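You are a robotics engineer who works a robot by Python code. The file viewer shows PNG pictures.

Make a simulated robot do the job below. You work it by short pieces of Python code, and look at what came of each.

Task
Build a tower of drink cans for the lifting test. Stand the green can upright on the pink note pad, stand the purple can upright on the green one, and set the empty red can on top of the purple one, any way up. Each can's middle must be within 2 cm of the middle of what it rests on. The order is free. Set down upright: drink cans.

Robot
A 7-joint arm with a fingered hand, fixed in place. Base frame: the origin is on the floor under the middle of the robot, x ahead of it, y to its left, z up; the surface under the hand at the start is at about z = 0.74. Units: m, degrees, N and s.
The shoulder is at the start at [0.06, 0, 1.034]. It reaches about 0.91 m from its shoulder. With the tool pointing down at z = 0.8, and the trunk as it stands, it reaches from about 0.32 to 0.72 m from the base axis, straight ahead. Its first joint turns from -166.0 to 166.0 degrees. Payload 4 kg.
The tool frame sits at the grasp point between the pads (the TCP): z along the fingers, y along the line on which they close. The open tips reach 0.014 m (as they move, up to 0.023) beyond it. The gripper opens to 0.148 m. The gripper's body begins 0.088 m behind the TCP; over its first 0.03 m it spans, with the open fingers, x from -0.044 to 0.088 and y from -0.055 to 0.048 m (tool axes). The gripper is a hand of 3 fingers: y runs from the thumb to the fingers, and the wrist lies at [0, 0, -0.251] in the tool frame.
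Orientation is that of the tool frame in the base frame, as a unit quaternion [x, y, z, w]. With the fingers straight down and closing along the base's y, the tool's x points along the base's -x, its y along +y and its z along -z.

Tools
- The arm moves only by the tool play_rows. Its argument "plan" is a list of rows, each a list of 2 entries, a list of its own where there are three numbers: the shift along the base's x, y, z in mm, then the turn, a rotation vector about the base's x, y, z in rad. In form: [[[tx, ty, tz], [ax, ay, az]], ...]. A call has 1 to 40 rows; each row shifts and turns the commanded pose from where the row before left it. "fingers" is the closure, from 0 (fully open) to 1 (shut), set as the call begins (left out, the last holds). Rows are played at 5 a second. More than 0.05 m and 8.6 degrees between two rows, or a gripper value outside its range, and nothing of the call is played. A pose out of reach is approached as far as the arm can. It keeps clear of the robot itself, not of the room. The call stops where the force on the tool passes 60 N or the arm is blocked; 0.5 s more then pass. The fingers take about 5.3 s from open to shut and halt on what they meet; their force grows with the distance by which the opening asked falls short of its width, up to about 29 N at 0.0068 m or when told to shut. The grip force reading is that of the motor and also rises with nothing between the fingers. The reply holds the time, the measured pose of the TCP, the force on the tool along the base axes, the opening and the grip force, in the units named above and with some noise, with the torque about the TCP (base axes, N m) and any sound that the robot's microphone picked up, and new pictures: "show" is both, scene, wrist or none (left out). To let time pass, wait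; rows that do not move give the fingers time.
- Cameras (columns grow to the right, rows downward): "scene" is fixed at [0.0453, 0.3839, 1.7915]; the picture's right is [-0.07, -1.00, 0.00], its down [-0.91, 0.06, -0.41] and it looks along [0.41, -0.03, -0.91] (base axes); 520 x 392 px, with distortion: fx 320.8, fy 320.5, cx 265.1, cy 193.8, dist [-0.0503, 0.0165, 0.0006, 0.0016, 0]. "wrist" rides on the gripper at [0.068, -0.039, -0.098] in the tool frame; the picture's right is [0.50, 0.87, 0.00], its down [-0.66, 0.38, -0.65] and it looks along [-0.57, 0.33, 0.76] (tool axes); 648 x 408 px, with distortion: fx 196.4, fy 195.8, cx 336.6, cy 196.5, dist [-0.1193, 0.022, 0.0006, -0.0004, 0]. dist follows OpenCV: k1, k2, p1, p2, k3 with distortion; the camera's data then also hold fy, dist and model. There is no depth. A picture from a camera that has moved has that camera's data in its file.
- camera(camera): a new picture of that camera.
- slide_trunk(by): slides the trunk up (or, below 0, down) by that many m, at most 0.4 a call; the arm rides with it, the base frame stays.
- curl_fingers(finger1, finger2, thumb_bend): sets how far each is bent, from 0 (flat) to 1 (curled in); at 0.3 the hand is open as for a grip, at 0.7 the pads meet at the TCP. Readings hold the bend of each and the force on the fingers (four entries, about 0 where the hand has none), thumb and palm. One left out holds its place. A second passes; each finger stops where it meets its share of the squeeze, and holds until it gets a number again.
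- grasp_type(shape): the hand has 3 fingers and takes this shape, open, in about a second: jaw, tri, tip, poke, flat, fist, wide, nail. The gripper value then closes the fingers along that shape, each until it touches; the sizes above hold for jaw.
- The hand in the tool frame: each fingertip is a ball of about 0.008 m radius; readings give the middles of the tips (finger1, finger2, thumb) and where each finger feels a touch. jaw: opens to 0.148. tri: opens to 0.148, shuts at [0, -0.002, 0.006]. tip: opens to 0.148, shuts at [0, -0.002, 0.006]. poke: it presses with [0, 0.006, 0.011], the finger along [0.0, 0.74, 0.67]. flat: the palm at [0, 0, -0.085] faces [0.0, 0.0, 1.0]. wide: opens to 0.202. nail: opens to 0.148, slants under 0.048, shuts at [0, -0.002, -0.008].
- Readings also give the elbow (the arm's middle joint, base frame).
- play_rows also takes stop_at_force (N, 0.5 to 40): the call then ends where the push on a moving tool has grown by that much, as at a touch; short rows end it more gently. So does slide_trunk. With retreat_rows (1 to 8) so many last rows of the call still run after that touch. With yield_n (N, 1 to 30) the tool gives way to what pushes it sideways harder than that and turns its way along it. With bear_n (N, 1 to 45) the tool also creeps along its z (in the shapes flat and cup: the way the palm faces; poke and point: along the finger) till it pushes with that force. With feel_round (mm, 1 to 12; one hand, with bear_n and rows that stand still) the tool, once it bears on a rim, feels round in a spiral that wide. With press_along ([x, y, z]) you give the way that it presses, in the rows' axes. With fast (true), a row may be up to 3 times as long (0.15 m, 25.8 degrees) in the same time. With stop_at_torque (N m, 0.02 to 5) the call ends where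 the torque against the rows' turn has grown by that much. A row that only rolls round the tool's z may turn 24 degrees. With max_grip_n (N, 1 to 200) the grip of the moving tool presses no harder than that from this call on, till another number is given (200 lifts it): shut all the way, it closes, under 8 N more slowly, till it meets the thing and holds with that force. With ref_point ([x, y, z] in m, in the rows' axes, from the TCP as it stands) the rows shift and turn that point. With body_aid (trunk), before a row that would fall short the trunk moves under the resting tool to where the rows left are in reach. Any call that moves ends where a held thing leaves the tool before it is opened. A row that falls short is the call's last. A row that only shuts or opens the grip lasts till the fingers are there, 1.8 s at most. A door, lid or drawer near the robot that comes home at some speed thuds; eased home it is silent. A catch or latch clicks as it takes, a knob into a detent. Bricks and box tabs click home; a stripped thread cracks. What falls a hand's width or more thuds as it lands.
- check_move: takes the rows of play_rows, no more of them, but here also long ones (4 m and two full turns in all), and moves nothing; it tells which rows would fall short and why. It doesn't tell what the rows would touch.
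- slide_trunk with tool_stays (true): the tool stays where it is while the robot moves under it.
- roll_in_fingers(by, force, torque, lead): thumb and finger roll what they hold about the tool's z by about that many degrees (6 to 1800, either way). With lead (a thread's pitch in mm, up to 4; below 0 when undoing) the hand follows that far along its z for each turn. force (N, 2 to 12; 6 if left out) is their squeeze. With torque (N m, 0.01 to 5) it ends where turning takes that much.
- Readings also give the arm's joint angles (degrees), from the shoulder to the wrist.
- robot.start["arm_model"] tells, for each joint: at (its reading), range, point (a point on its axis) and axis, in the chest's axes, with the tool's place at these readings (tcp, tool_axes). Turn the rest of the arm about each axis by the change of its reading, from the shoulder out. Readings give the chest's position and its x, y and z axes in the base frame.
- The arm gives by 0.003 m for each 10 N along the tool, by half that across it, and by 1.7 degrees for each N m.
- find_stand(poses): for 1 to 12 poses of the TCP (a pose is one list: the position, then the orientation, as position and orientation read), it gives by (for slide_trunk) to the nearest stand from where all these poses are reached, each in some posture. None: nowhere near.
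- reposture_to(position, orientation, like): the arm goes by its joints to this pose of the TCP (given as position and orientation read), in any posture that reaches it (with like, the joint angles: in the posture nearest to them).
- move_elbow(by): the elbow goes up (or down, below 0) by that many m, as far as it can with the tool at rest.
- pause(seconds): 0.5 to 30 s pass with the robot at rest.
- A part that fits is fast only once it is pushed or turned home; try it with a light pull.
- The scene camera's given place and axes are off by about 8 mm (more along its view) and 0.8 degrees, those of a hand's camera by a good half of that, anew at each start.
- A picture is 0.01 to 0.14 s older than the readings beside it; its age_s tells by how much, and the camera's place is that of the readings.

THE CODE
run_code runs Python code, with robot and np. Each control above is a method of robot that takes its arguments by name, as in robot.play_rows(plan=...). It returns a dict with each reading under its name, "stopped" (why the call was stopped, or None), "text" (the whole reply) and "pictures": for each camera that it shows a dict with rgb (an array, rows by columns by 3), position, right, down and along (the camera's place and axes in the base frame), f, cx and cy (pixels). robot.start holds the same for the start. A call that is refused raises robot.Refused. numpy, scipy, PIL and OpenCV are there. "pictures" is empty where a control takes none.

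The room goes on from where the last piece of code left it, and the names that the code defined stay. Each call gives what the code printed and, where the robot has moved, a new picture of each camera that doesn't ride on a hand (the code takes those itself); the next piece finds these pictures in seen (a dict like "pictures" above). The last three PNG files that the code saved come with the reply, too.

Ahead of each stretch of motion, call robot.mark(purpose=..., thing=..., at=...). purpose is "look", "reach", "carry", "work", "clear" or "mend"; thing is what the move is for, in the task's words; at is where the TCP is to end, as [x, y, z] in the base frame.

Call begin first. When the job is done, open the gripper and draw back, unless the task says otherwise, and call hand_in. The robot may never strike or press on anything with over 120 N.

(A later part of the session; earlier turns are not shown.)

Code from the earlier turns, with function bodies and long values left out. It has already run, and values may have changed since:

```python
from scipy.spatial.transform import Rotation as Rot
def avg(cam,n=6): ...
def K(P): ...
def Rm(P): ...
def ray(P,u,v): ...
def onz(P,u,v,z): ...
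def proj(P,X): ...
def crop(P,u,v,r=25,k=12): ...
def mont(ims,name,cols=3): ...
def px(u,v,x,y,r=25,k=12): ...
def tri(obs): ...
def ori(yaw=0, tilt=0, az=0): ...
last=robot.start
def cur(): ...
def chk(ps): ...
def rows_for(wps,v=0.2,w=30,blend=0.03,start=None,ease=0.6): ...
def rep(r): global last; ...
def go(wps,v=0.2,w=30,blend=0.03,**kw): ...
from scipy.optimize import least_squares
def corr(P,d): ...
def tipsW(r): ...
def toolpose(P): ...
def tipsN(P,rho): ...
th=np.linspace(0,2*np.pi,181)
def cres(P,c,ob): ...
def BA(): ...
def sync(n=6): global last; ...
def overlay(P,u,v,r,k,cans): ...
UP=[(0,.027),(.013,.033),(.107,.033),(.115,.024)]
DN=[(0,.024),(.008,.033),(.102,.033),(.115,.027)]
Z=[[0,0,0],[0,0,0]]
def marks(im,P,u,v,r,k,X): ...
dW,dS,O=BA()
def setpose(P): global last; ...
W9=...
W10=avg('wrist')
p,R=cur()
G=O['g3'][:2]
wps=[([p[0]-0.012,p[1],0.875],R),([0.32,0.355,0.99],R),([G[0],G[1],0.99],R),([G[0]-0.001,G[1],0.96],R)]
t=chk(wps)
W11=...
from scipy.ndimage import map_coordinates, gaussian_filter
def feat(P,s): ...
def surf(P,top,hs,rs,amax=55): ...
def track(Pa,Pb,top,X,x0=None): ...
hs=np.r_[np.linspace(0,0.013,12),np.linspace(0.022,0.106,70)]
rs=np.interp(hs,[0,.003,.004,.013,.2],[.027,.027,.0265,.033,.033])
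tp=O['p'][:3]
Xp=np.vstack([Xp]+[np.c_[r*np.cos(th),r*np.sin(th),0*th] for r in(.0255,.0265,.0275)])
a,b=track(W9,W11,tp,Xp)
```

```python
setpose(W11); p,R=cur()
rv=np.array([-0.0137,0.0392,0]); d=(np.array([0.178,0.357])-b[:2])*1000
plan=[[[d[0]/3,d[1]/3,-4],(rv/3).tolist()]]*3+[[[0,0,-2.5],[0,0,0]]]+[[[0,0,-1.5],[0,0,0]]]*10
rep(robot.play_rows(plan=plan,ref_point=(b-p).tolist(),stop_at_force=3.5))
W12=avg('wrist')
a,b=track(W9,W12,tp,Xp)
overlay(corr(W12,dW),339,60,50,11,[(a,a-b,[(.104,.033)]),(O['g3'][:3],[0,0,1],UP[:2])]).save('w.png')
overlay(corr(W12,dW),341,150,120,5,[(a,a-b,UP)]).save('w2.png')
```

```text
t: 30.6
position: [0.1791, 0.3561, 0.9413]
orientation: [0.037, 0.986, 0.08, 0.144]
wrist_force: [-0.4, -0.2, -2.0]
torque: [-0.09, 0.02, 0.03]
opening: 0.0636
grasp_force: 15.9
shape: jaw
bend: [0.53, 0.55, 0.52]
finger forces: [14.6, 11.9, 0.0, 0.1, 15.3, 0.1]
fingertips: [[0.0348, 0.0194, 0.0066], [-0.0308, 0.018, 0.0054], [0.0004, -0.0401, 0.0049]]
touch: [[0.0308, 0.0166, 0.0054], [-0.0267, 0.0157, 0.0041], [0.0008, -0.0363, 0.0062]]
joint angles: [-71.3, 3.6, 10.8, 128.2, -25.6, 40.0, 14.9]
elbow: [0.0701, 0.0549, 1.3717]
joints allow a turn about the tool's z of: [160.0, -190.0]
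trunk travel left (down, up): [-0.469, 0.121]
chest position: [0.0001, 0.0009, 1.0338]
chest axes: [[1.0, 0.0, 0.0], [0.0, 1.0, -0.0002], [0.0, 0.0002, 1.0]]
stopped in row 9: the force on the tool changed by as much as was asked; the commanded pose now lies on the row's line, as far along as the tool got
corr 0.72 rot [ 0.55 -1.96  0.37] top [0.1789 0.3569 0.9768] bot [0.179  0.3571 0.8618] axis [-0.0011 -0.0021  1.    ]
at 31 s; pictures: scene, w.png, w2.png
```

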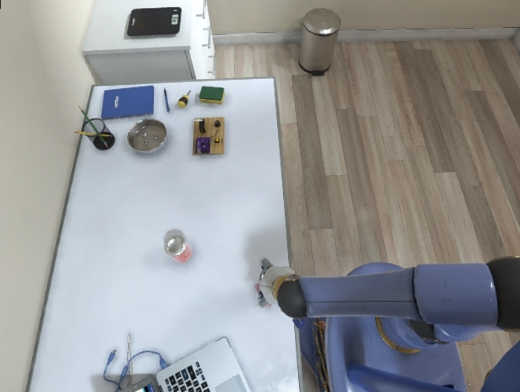

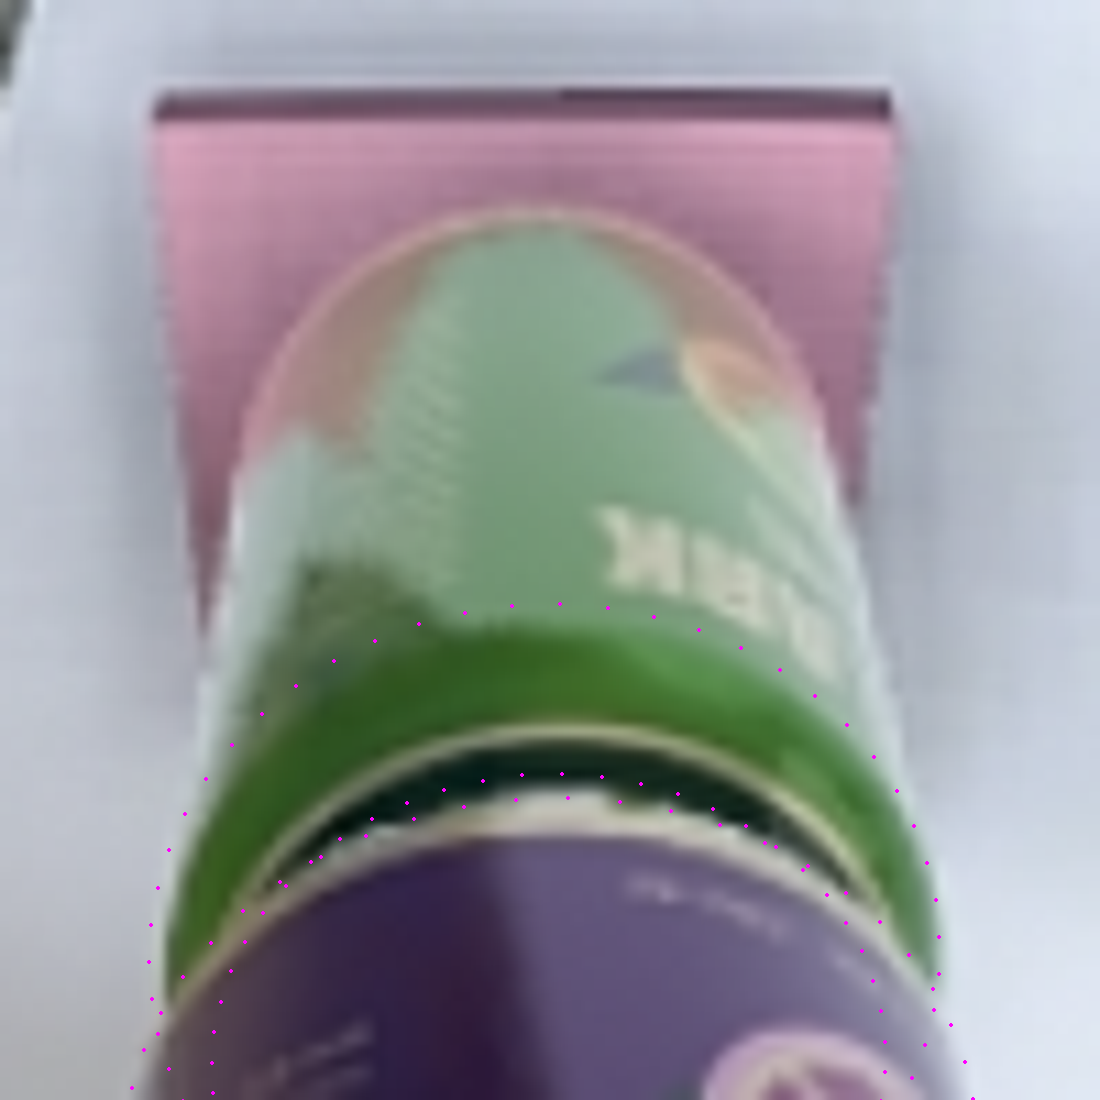

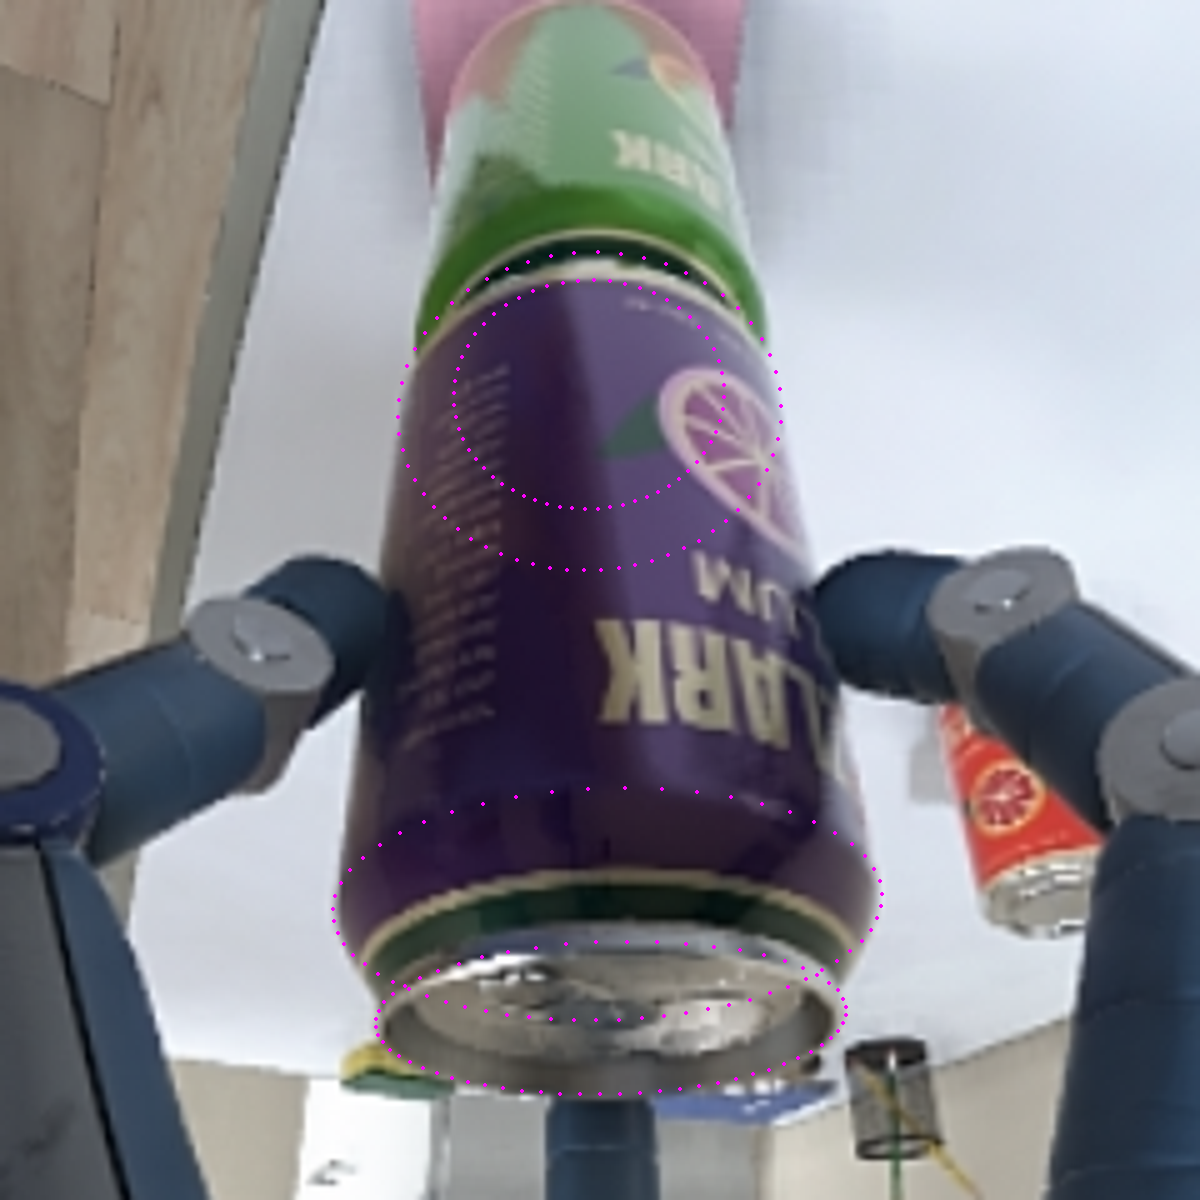

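```python
Rr=ori(0,9,68.6); p=np.array(last['position'])
print(chk([([p[0],p[1],1.04],ori(-4,18,26)),([0.24,0.49,1.04],Rr),([0.305,0.626,0.91],Rr),([0.3096,0.6378,0.822],Rr)]))
robot.mark(purpose='clear',thing='purple can',at=[p[0],p[1],1.04])
rep(robot.play_rows(plan=[[[0,0,-0.7],[0,0,0]],Z,Z,Z,Z],fingers=0.2))
W13=avg('wrist')
a,b=track(W9,W13,tp,Xp); PT=a.copy()
overlay(corr(W13,dW),341,150,120,5,[(a,a-b,UP)]).save('w2.png')
```

```text
every row is in reach
fingertips at the last pose, as now bent (base frame): [[0.274, 0.659, 0.816], [0.34, 0.656, 0.821], [0.309, 0.599, 0.811]]
t: 33.6
position: [0.1785, 0.3562, 0.9398]
orientation: [0.037, 0.986, 0.08, 0.144]
wrist_force: [0.1, -0.2, -0.3]
mean force: [-0.08, 0.17, -0.06]
torque: [0.0, -0.02, 0.0]
opening: 0.1185
grasp_force: 0.0
shape: jaw
bend: [0.38, 0.38, 0.38]
finger forces: [0.1, 0.0, 0.0, 0.1, 0.0, 0.1]
fingertips: [[0.0578, 0.0324, 0.0052], [-0.058, 0.0338, 0.0059], [0.0001, -0.0667, 0.0055]]
joint angles: [-71.3, 3.8, 10.8, 128.4, -25.8, 39.6, 15.1]
elbow: [0.0723, 0.0587, 1.3656]
joints allow a turn about the tool's z of: [160.0, -190.0]
trunk travel left (down, up): [-0.469, 0.121]
chest position: [0.0001, 0.0008, 1.0338]
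chest axes: [[1.0, 0.0, 0.0], [0.0, 1.0, -0.0001], [0.0, 0.0001, 1.0]]
corr 0.75 rot [ 0.36 -2.09  0.32] top [0.178  0.3582 0.9771] bot [0.1784 0.3584 0.8621] axis [-0.0035 -0.0016  1.    ]
at 34 s; pictures: scene, w2.png
```

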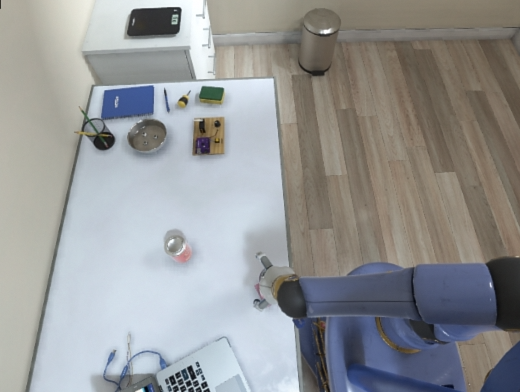

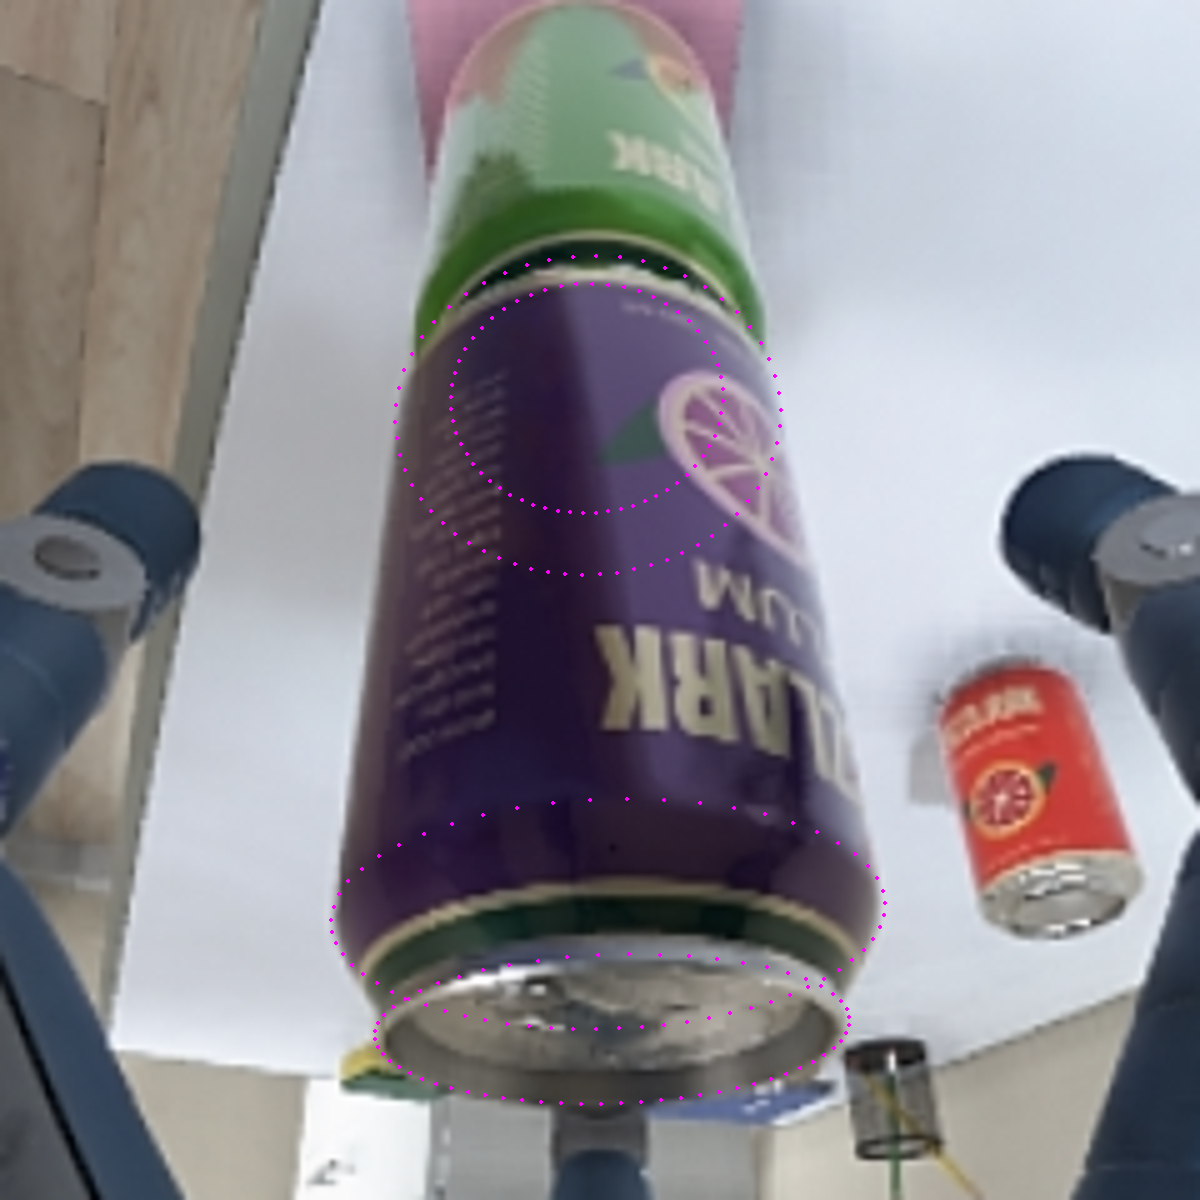

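```python
setpose(W13); p,R=cur()
robot.mark(purpose='reach',thing='empty red can',at=[0.3096,0.6378,0.822])
go([([p[0]-0.003,p[1]-0.001,1.045],R),([0.24,0.49,1.04],ori(-2,12,45)),([0.303,0.622,0.93],Rr),([0.306,0.629,0.905],Rr)],v=0.2,blend=0.035)
W14=avg('wrist'); S14=avg('scene')
overlay(corr(W14,dW),341,120,70,7,[(O['r'][:3],[0,0,1],DN)]).save('w.png')
overlay(corr(S14,dS),270,285,30,12,[(PT,[0,0,1],UP[:1])]).save('s.png')
```

```text
t: 37.1
position: [0.3044, 0.6277, 0.9059]
orientation: [-0.002, 0.997, 0.07, 0.026]
wrist_force: [-0.1, -0.2, 0.5]
torque: [0.0, -0.01, -0.02]
opening: 0.1185
grasp_force: 0.0
shape: jaw
bend: [0.38, 0.38, 0.38]
finger forces: [0.0, 0.1, 0.1, 0.1, 0.0, 0.0]
fingertips: [[0.0578, 0.0324, 0.0052], [-0.058, 0.0338, 0.0059], [0.0001, -0.0667, 0.0055]]
joint angles: [-65.1, 60.9, 11.0, 38.2, -10.0, 72.8, -18.2]
elbow: [0.1843, 0.2849, 1.1642]
joints allow a turn about the tool's z of: [200.0, -160.0]
trunk travel left (down, up): [-0.469, 0.121]
chest position: [0.0001, 0.0009, 1.0338]
chest axes: [[1.0, 0.0, 0.0], [0.0, 1.0, -0.0002], [0.0, 0.0002, 1.0]]
at 37 s; pictures: scene, w.png, s.png
```

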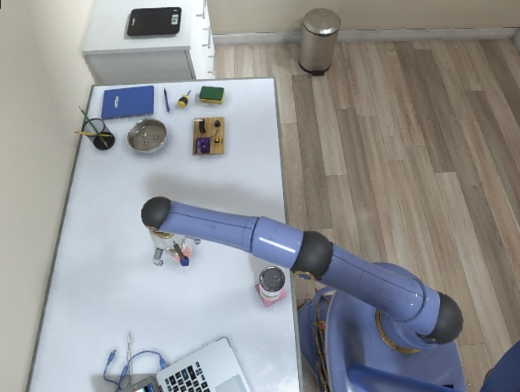

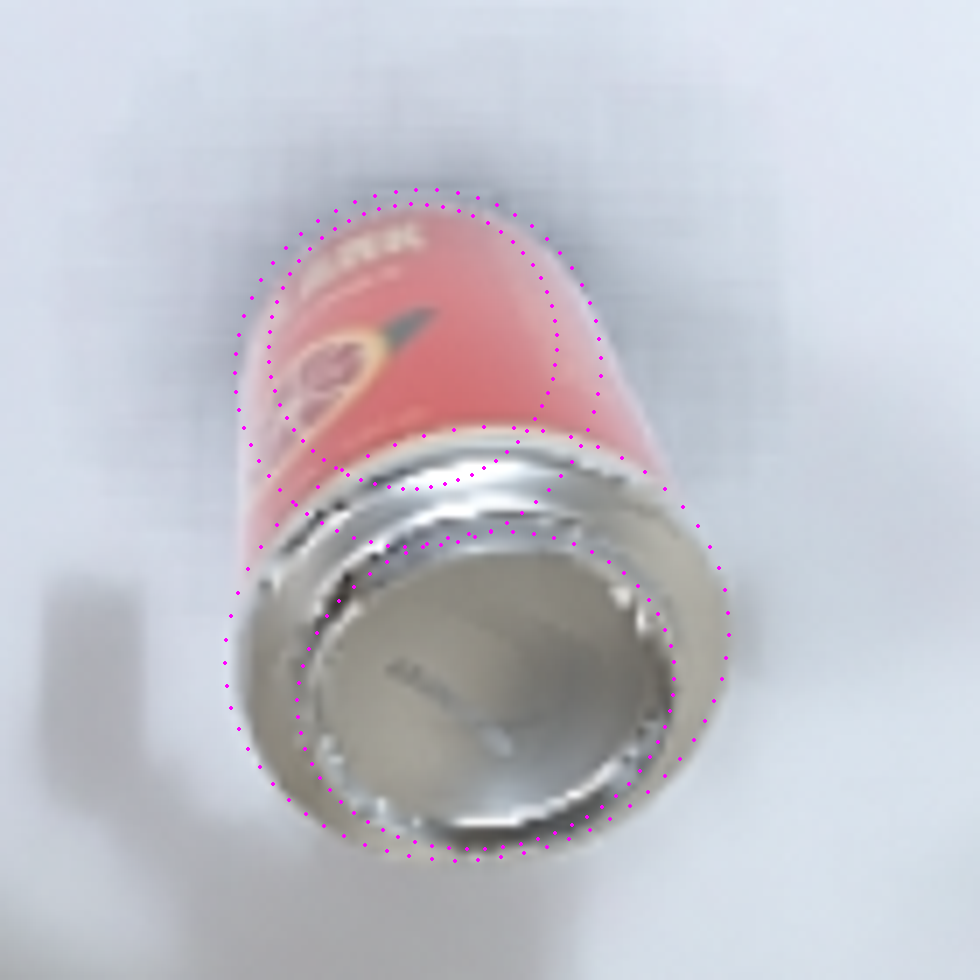

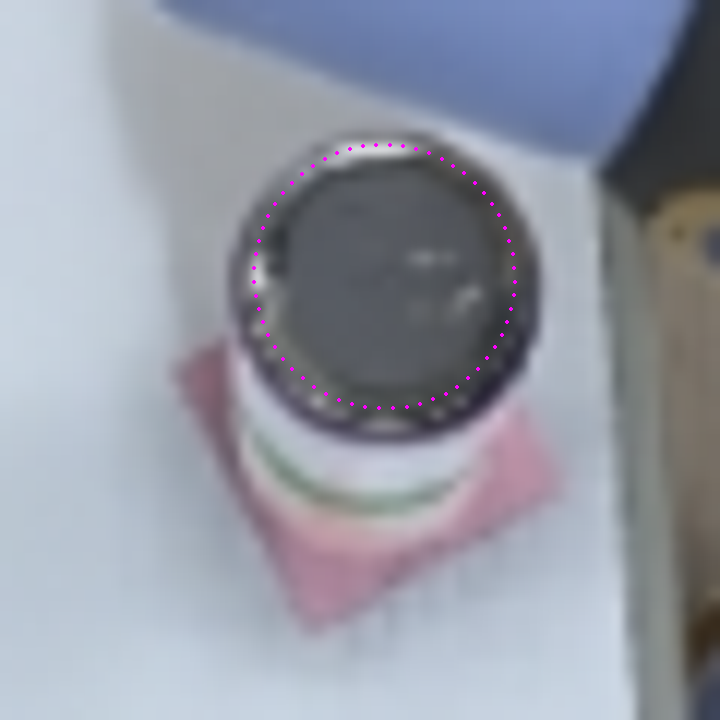

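```python
setpose(W14)
RT=np.array([0.3095,0.6385,0.852])
go([([0.3092,0.6378,0.824],Rr)],v=0.1,fingers=0.38)
W15=avg('wrist')
overlay(corr(W15,dW),341,180,110,5,[(RT,[0,0,1],DN)]).save('w.png')
print(toolpose(W15)[0],[np.linalg.norm(t[:2]-RT[:2]).round(4) for t in tipsW(last)],tipsW(last)[:,2])
```

```text
t: 38.9
position: [0.3099, 0.6381, 0.822]
orientation: [-0.002, 0.997, 0.075, 0.03]
wrist_force: [-1.1, -0.2, 1.1]
torque: [0.0, 0.01, -0.02]
opening: 0.0924
grasp_force: 0.0
shape: jaw
bend: [0.45, 0.45, 0.45]
finger forces: [0.0, 0.0, 0.0, 0.0, 0.1, 0.0]
fingertips: [[0.0465, 0.0277, 0.0064], [-0.046, 0.028, 0.0061], [0.0, -0.0529, 0.0056]]
joint angles: [-65.2, 67.5, 10.4, 39.8, -10.8, 64.1, -17.8]
elbow: [0.1885, 0.2963, 1.1297]
joints allow a turn about the tool's z of: [200.0, -160.0]
trunk travel left (down, up): [-0.469, 0.121]
chest position: [0.0002, 0.001, 1.0338]
chest axes: [[1.0, 0.0, -0.0001], [0.0, 1.0, -0.0003], [0.0001, 0.0003, 1.0]]
[0.30991592 0.63754313 0.82140412] [np.float64(0.0537), np.float64(0.0543), np.float64(0.0519)] [0.81702638 0.82292539 0.80857244]
at 39 s; pictures: scene, w.png
```

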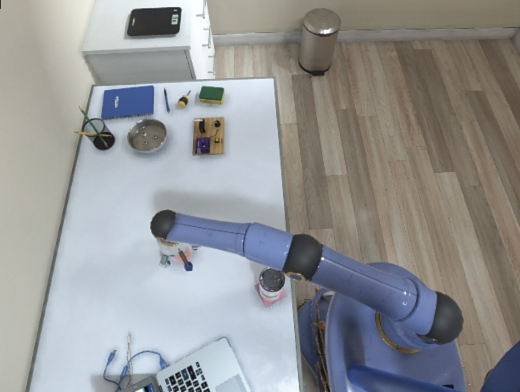

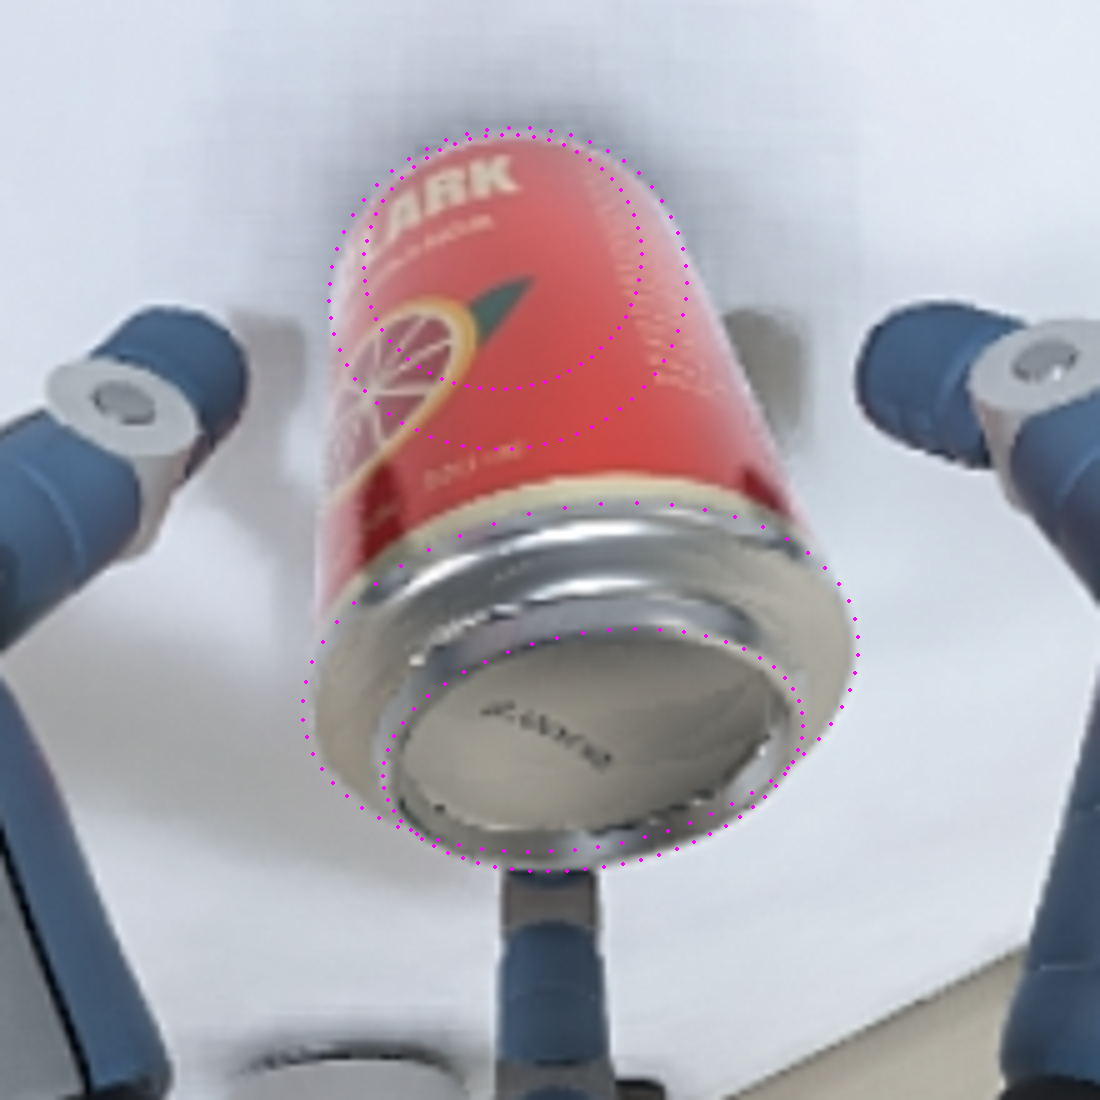

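```python
rep(robot.play_rows(plan=[Z],fingers=1,max_grip_n=4))
W16=avg('wrist')
hs=np.linspace(0.008,0.1,70); Xr=surf(corr(W15,dW),RT,hs,np.full(70,.0328))
Xr=np.vstack([Xr]+[np.c_[r*np.cos(th),r*np.sin(th),0*th] for r in(.021,.0225,.024)]+[np.array([[x,y,-0.008] for x in np.linspace(-.012,.012,15) for y in np.linspace(-.012,.012,15)])])
a,b=track(W15,W16,RT,Xr)
overlay(corr(W16,dW),341,180,110,5,[(a,a-b,DN)]).save('w.png')
```

```text
t: 40.7
position: [0.3098, 0.638, 0.8221]
orientation: [-0.002, 0.997, 0.075, 0.03]
wrist_force: [-0.2, -0.7, -0.5]
mean force: [-0.04, -0.11, -0.21]
torque: [0.01, 0.0, 0.02]
opening: 0.0625
grasp_force: 4.0
shape: jaw
bend: [0.53, 0.53, 0.54]
finger forces: [3.6, 3.5, 0.0, 0.0, 3.5, 0.0]
fingertips: [[0.0349, 0.0197, 0.0063], [-0.0339, 0.0199, 0.0055], [0.0, -0.0381, 0.0061]]
touch: [[0.0289, 0.0167, 0.0054], [-0.029, 0.018, 0.005], [0.0006, -0.0324, 0.0072]]
joint angles: [-65.2, 67.5, 10.4, 39.9, -10.8, 64.1, -17.8]
elbow: [0.1885, 0.2963, 1.1297]
joints allow a turn about the tool's z of: [200.0, -160.0]
trunk travel left (down, up): [-0.469, 0.121]
chest position: [0.0001, 0.001, 1.0338]
chest axes: [[1.0, 0.0, 0.0], [0.0, 1.0, -0.0003], [0.0, 0.0003, 1.0]]
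corr 0.78 rot [ 0.17 -0.2  -1.87] top [0.3107 0.64   0.8526] bot [0.3111 0.6404 0.7376] axis [-0.0034 -0.0033  1.    ]
at 41 s; pictures: scene, w.png
```

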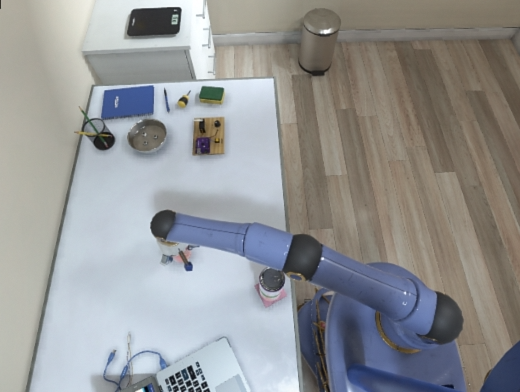

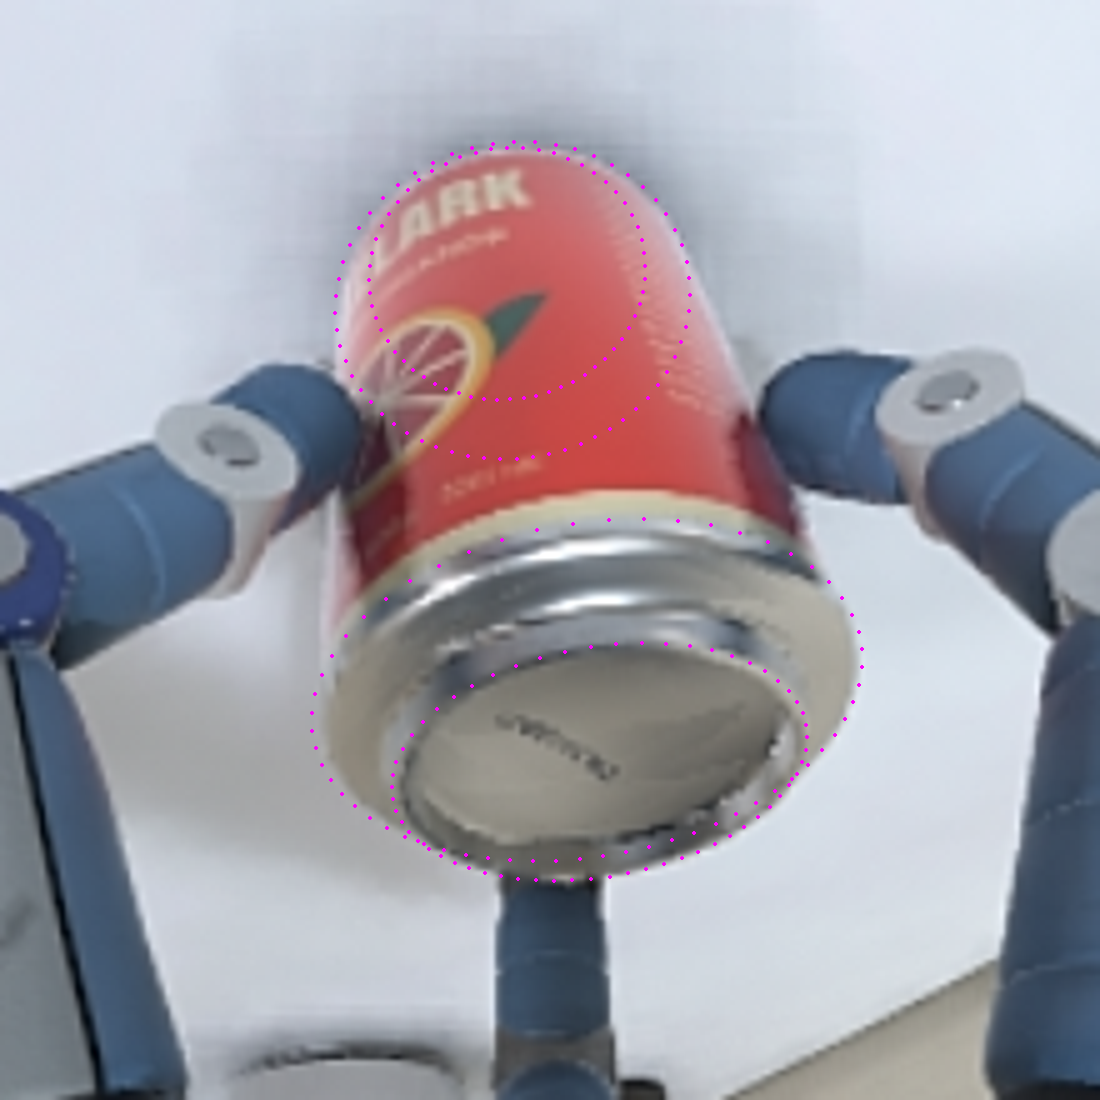

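```python
setpose(W16); p,R=cur()
T=np.array([0.1785,0.3575])-(b[:2]-p[:2])
wps=[([0.304,0.626,0.885],R),([0.228,0.465,1.105],R),([T[0],T[1],1.108],R),([T[0],T[1],1.08],R)]
t=chk(wps+[([T[0],T[1],1.06],R),([T[0],T[1],1.19],R)]); print(t)
if t.startswith('every'):
    robot.mark(purpose='carry',thing='empty red can',at=[T[0],T[1],1.061])
    go(wps,v=0.18,blend=0.04)
    W17=avg('wrist')
    a,b=track(W15,W17,RT,Xr)
    overlay(corr(W17,dW),341,160,120,5,[(a,a-b,DN),(PT,[0,0,1],UP[:2])]).save('w.png')
    overlay(corr(W17,dW),332,100,50,11,[(PT,[0,0,1],UP[:2])]).save('w2.png')
```

```text
every row is in reach
fingertips at the last pose, as now bent (base frame): [[0.143, 0.375, 1.187], [0.212, 0.375, 1.191], [0.178, 0.317, 1.18]]
t: 44.6
position: [0.177, 0.3541, 1.0826]
orientation: [-0.002, 0.997, 0.075, 0.03]
wrist_force: [0.3, 0.1, 0.4]
torque: [0.02, 0.02, 0.01]
opening: 0.0625
grasp_force: 3.9
shape: jaw
bend: [0.53, 0.53, 0.54]
finger forces: [3.9, 3.3, 0.0, 0.0, 3.6, 0.0]
fingertips: [[0.0349, 0.0197, 0.0063], [-0.0339, 0.0199, 0.0055], [0.0, -0.0381, 0.0061]]
touch: [[0.0293, 0.018, 0.0063], [-0.0285, 0.018, 0.0058], [0.0005, -0.0324, 0.0063]]
joint angles: [-58.3, -4.7, 13.0, 108.4, 0.5, 67.0, -19.0]
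elbow: [0.0556, 0.0118, 1.3737]
joints allow a turn about the tool's z of: [190.0, -150.0]
trunk travel left (down, up): [-0.469, 0.121]
chest position: [0.0001, 0.0009, 1.0336]
chest axes: [[1.0, 0.0, 0.0], [0.0, 1.0, -0.0002], [0.0, 0.0002, 1.0]]
corr 0.56 rot [ 0.48 -0.07 -1.48] top [0.1768 0.3562 1.1141] bot [0.1771 0.3575 0.9991] axis [-0.0029 -0.011   0.9999]
at 45 s; pictures: scene, w.png, w2.png
```

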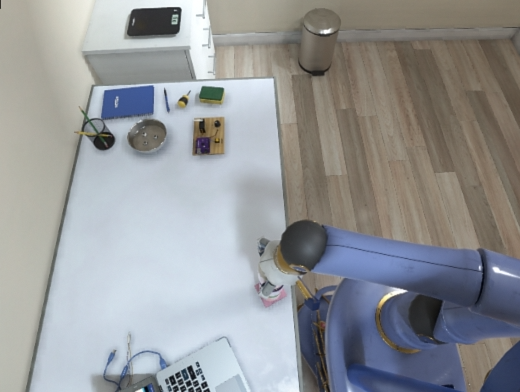

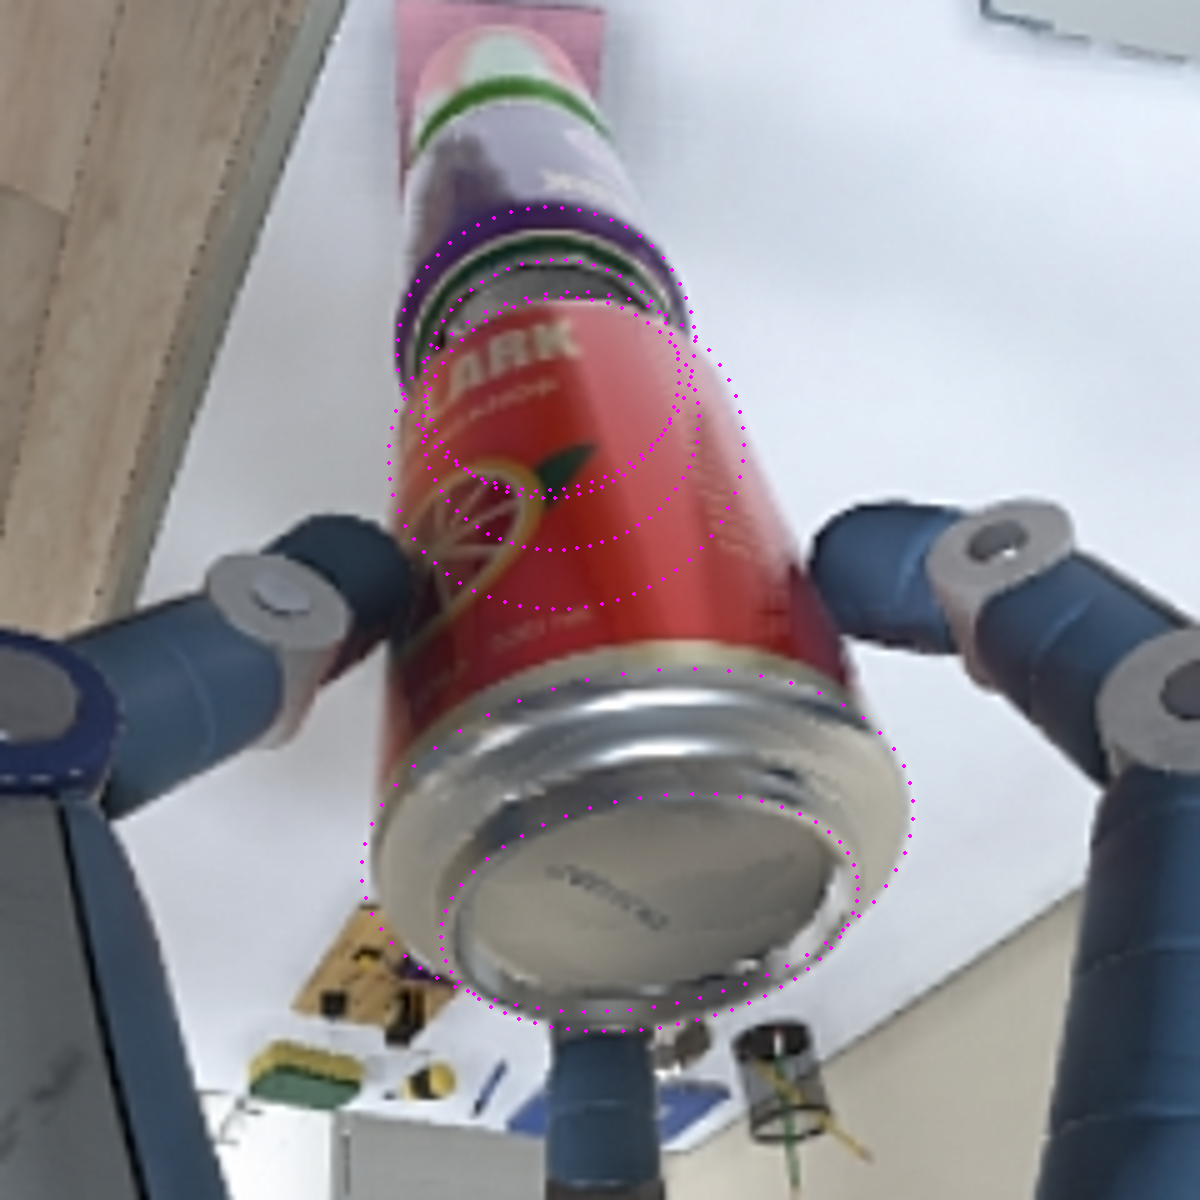

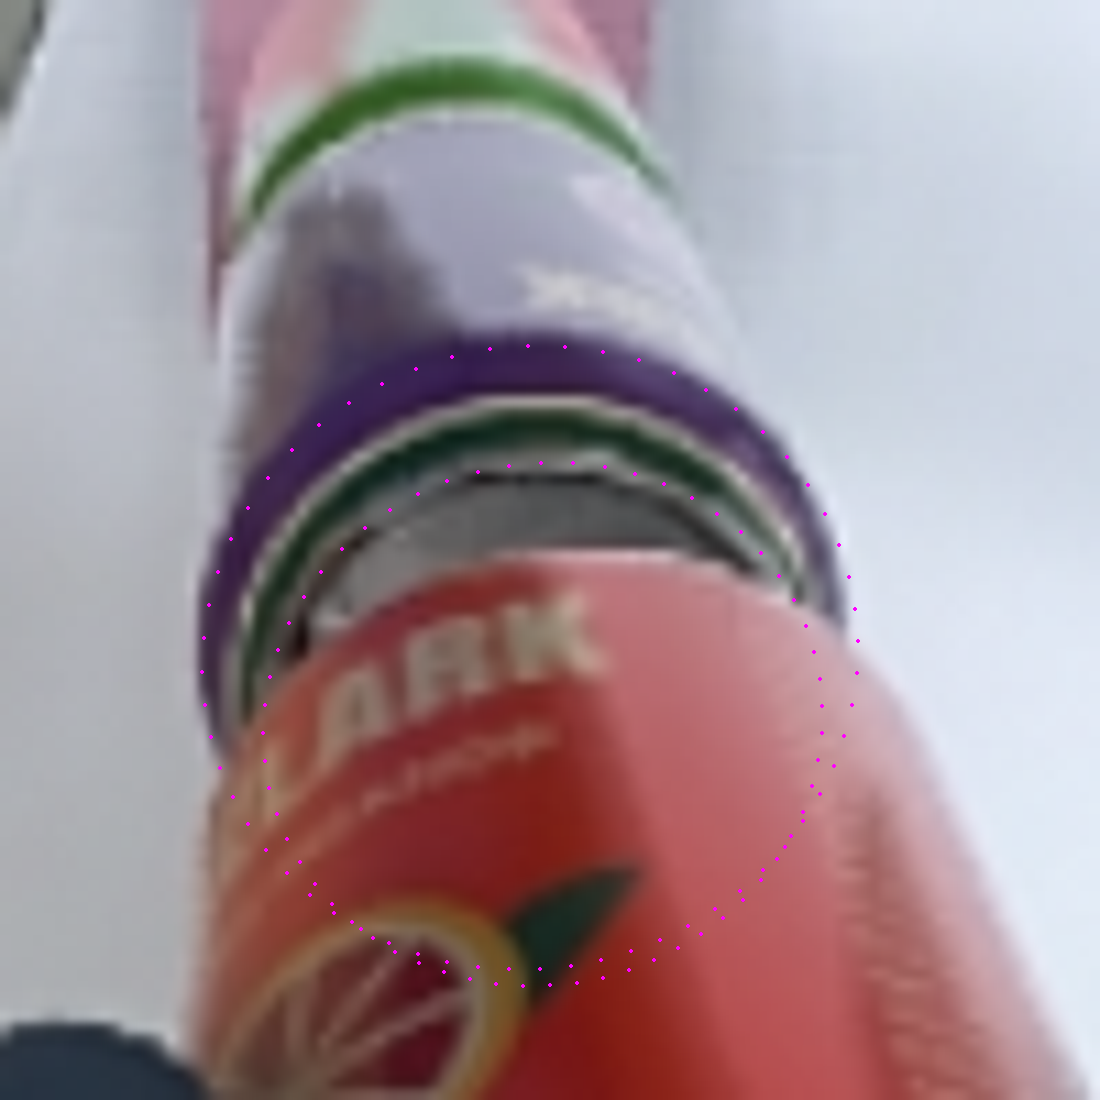

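```python
setpose(W17); p,R=cur()
plan=[[[0.1,-0.1,-4.5],[-0.0015,0.0005,0]]]*4+[[[0,0,-1.2],[0,0,0]]]*8
rep(robot.play_rows(plan=plan,ref_point=(b-p).tolist(),stop_at_force=2))
W18=avg('wrist')
a,b=track(W15,W18,RT,Xr)
overlay(corr(W18,dW),341,160,120,5,[(a,a-b,DN),(PT,[0,0,1],UP[:2])]).save('w.png')
```

```text
t: 46.7
position: [0.1781, 0.3532, 1.0616]
orientation: [-0.001, 0.997, 0.07, 0.029]
wrist_force: [0.4, 0.0, 0.1]
torque: [0.03, -0.01, -0.02]
opening: 0.0625
grasp_force: 3.7
shape: jaw
bend: [0.53, 0.53, 0.54]
finger forces: [4.0, 3.3, 0.0, 0.0, 3.5, 0.0]
fingertips: [[0.0349, 0.0197, 0.0063], [-0.0343, 0.0204, 0.006], [0.0, -0.0381, 0.0061]]
touch: [[0.0293, 0.0169, 0.0056], [-0.0277, 0.0179, 0.0055], [0.0009, -0.032, 0.0061]]
joint angles: [-58.2, -3.6, 13.3, 110.9, 0.1, 64.0, -18.7]
elbow: [0.06, 0.0143, 1.3703]
joints allow a turn about the tool's z of: [190.0, -150.0]
trunk travel left (down, up): [-0.468, 0.122]
chest position: [0.0001, 0.0008, 1.0336]
chest axes: [[1.0, 0.0, 0.0], [0.0, 1.0, -0.0001], [0.0, 0.0001, 1.0]]
stopped in row 8: the force on the tool changed by as much as was asked; the commanded pose now lies on the row's line, as far along as the tool got
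corr 0.55 rot [ 0.71 -0.35 -1.09] top [0.1784 0.3573 1.093 ] bot [0.1791 0.3578 0.978 ] axis [-0.0057 -0.0046  1.    ]
at 47 s; pictures: scene, w.png
```

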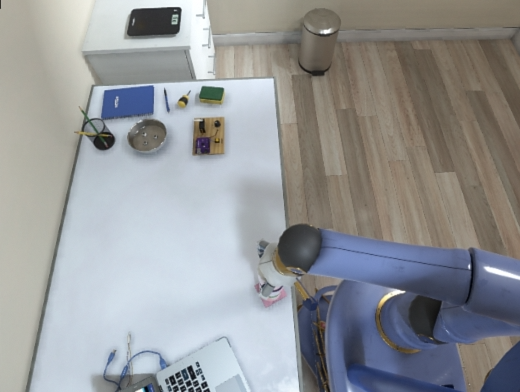

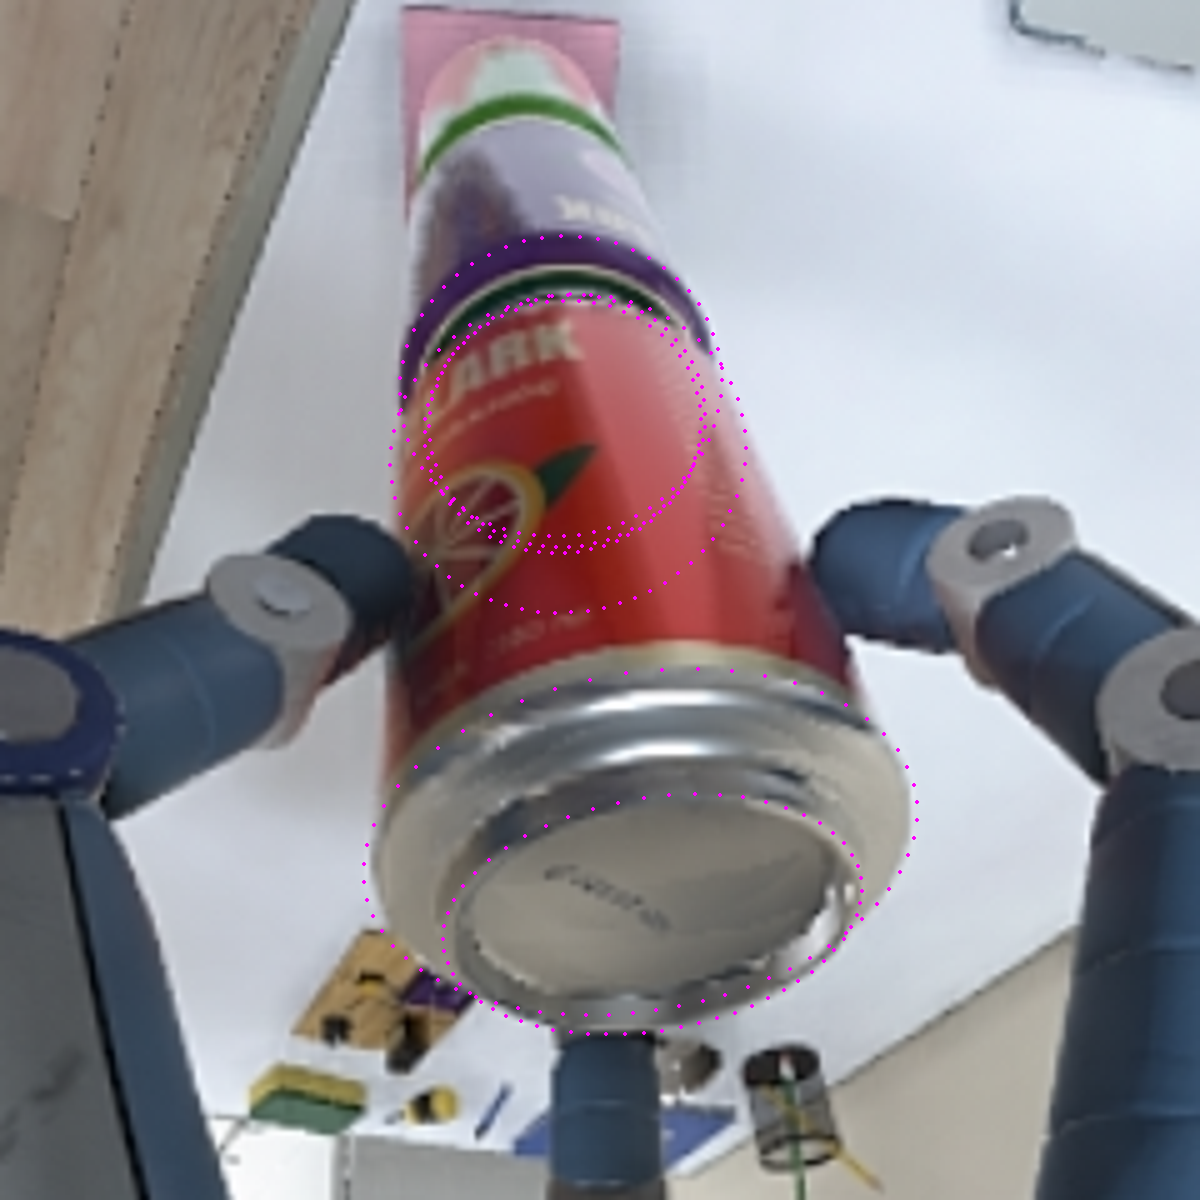

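```python
robot.mark(purpose='clear',thing='empty red can',at=[0.24,0.45,1.19])
rep(robot.play_rows(plan=[[[0,0,-0.5],[0,0,0]],Z,Z,Z,Z],fingers=0))
W19=avg('wrist')
a,b=track(W15,W19,RT,Xr); RTOP=a.copy()
overlay(corr(W19,dW),341,160,120,5,[(a,a-b,DN[:2]),(PT,[0,0,1],UP[1:2])]).save('w.png')
setpose(W19); p,R=cur()
wps=[([p[0],p[1]-0.003,1.17],R),([0.25,0.46,1.19],R)]
print(chk(wps))
```

```text
t: 49.4
position: [0.178, 0.355, 1.062]
orientation: [-0.002, 0.997, 0.069, 0.03]
wrist_force: [-1.2, 0.3, -0.5]
mean force: [0.05, 0.28, 0.4]
torque: [-0.01, 0.03, 0.02]
opening: 0.1475
grasp_force: 0.1
shape: jaw
bend: [0.3, 0.3, 0.3]
finger forces: [0.0, 0.1, 0.1, 0.0, 0.0, 0.0]
fingertips: [[0.0714, 0.0409, 0.0064], [-0.0712, 0.0404, 0.0064], [-0.0004, -0.0819, 0.0057]]
joint angles: [-58.1, -3.5, 13.2, 110.8, 0.1, 64.0, -18.8]
elbow: [0.0602, 0.0205, 1.374]
joints allow a turn about the tool's z of: [190.0, -150.0]
trunk travel left (down, up): [-0.468, 0.122]
chest position: [0.0001, 0.0008, 1.0336]
chest axes: [[1.0, 0.0, 0.0], [0.0, 1.0, -0.0001], [0.0, 0.0001, 1.0]]
corr 0.54 rot [ 0.76 -0.3  -1.63] top [0.1794 0.3578 1.0945] bot [0.1802 0.3585 0.9795] axis [-0.0069 -0.0056  1.    ]
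every row is in reach
fingertips at the last pose, as now bent (base frame): [[0.179, 0.501, 1.185], [0.321, 0.5, 1.193], [0.25, 0.379, 1.172]]
at 49 s; pictures: scene, w.png
```

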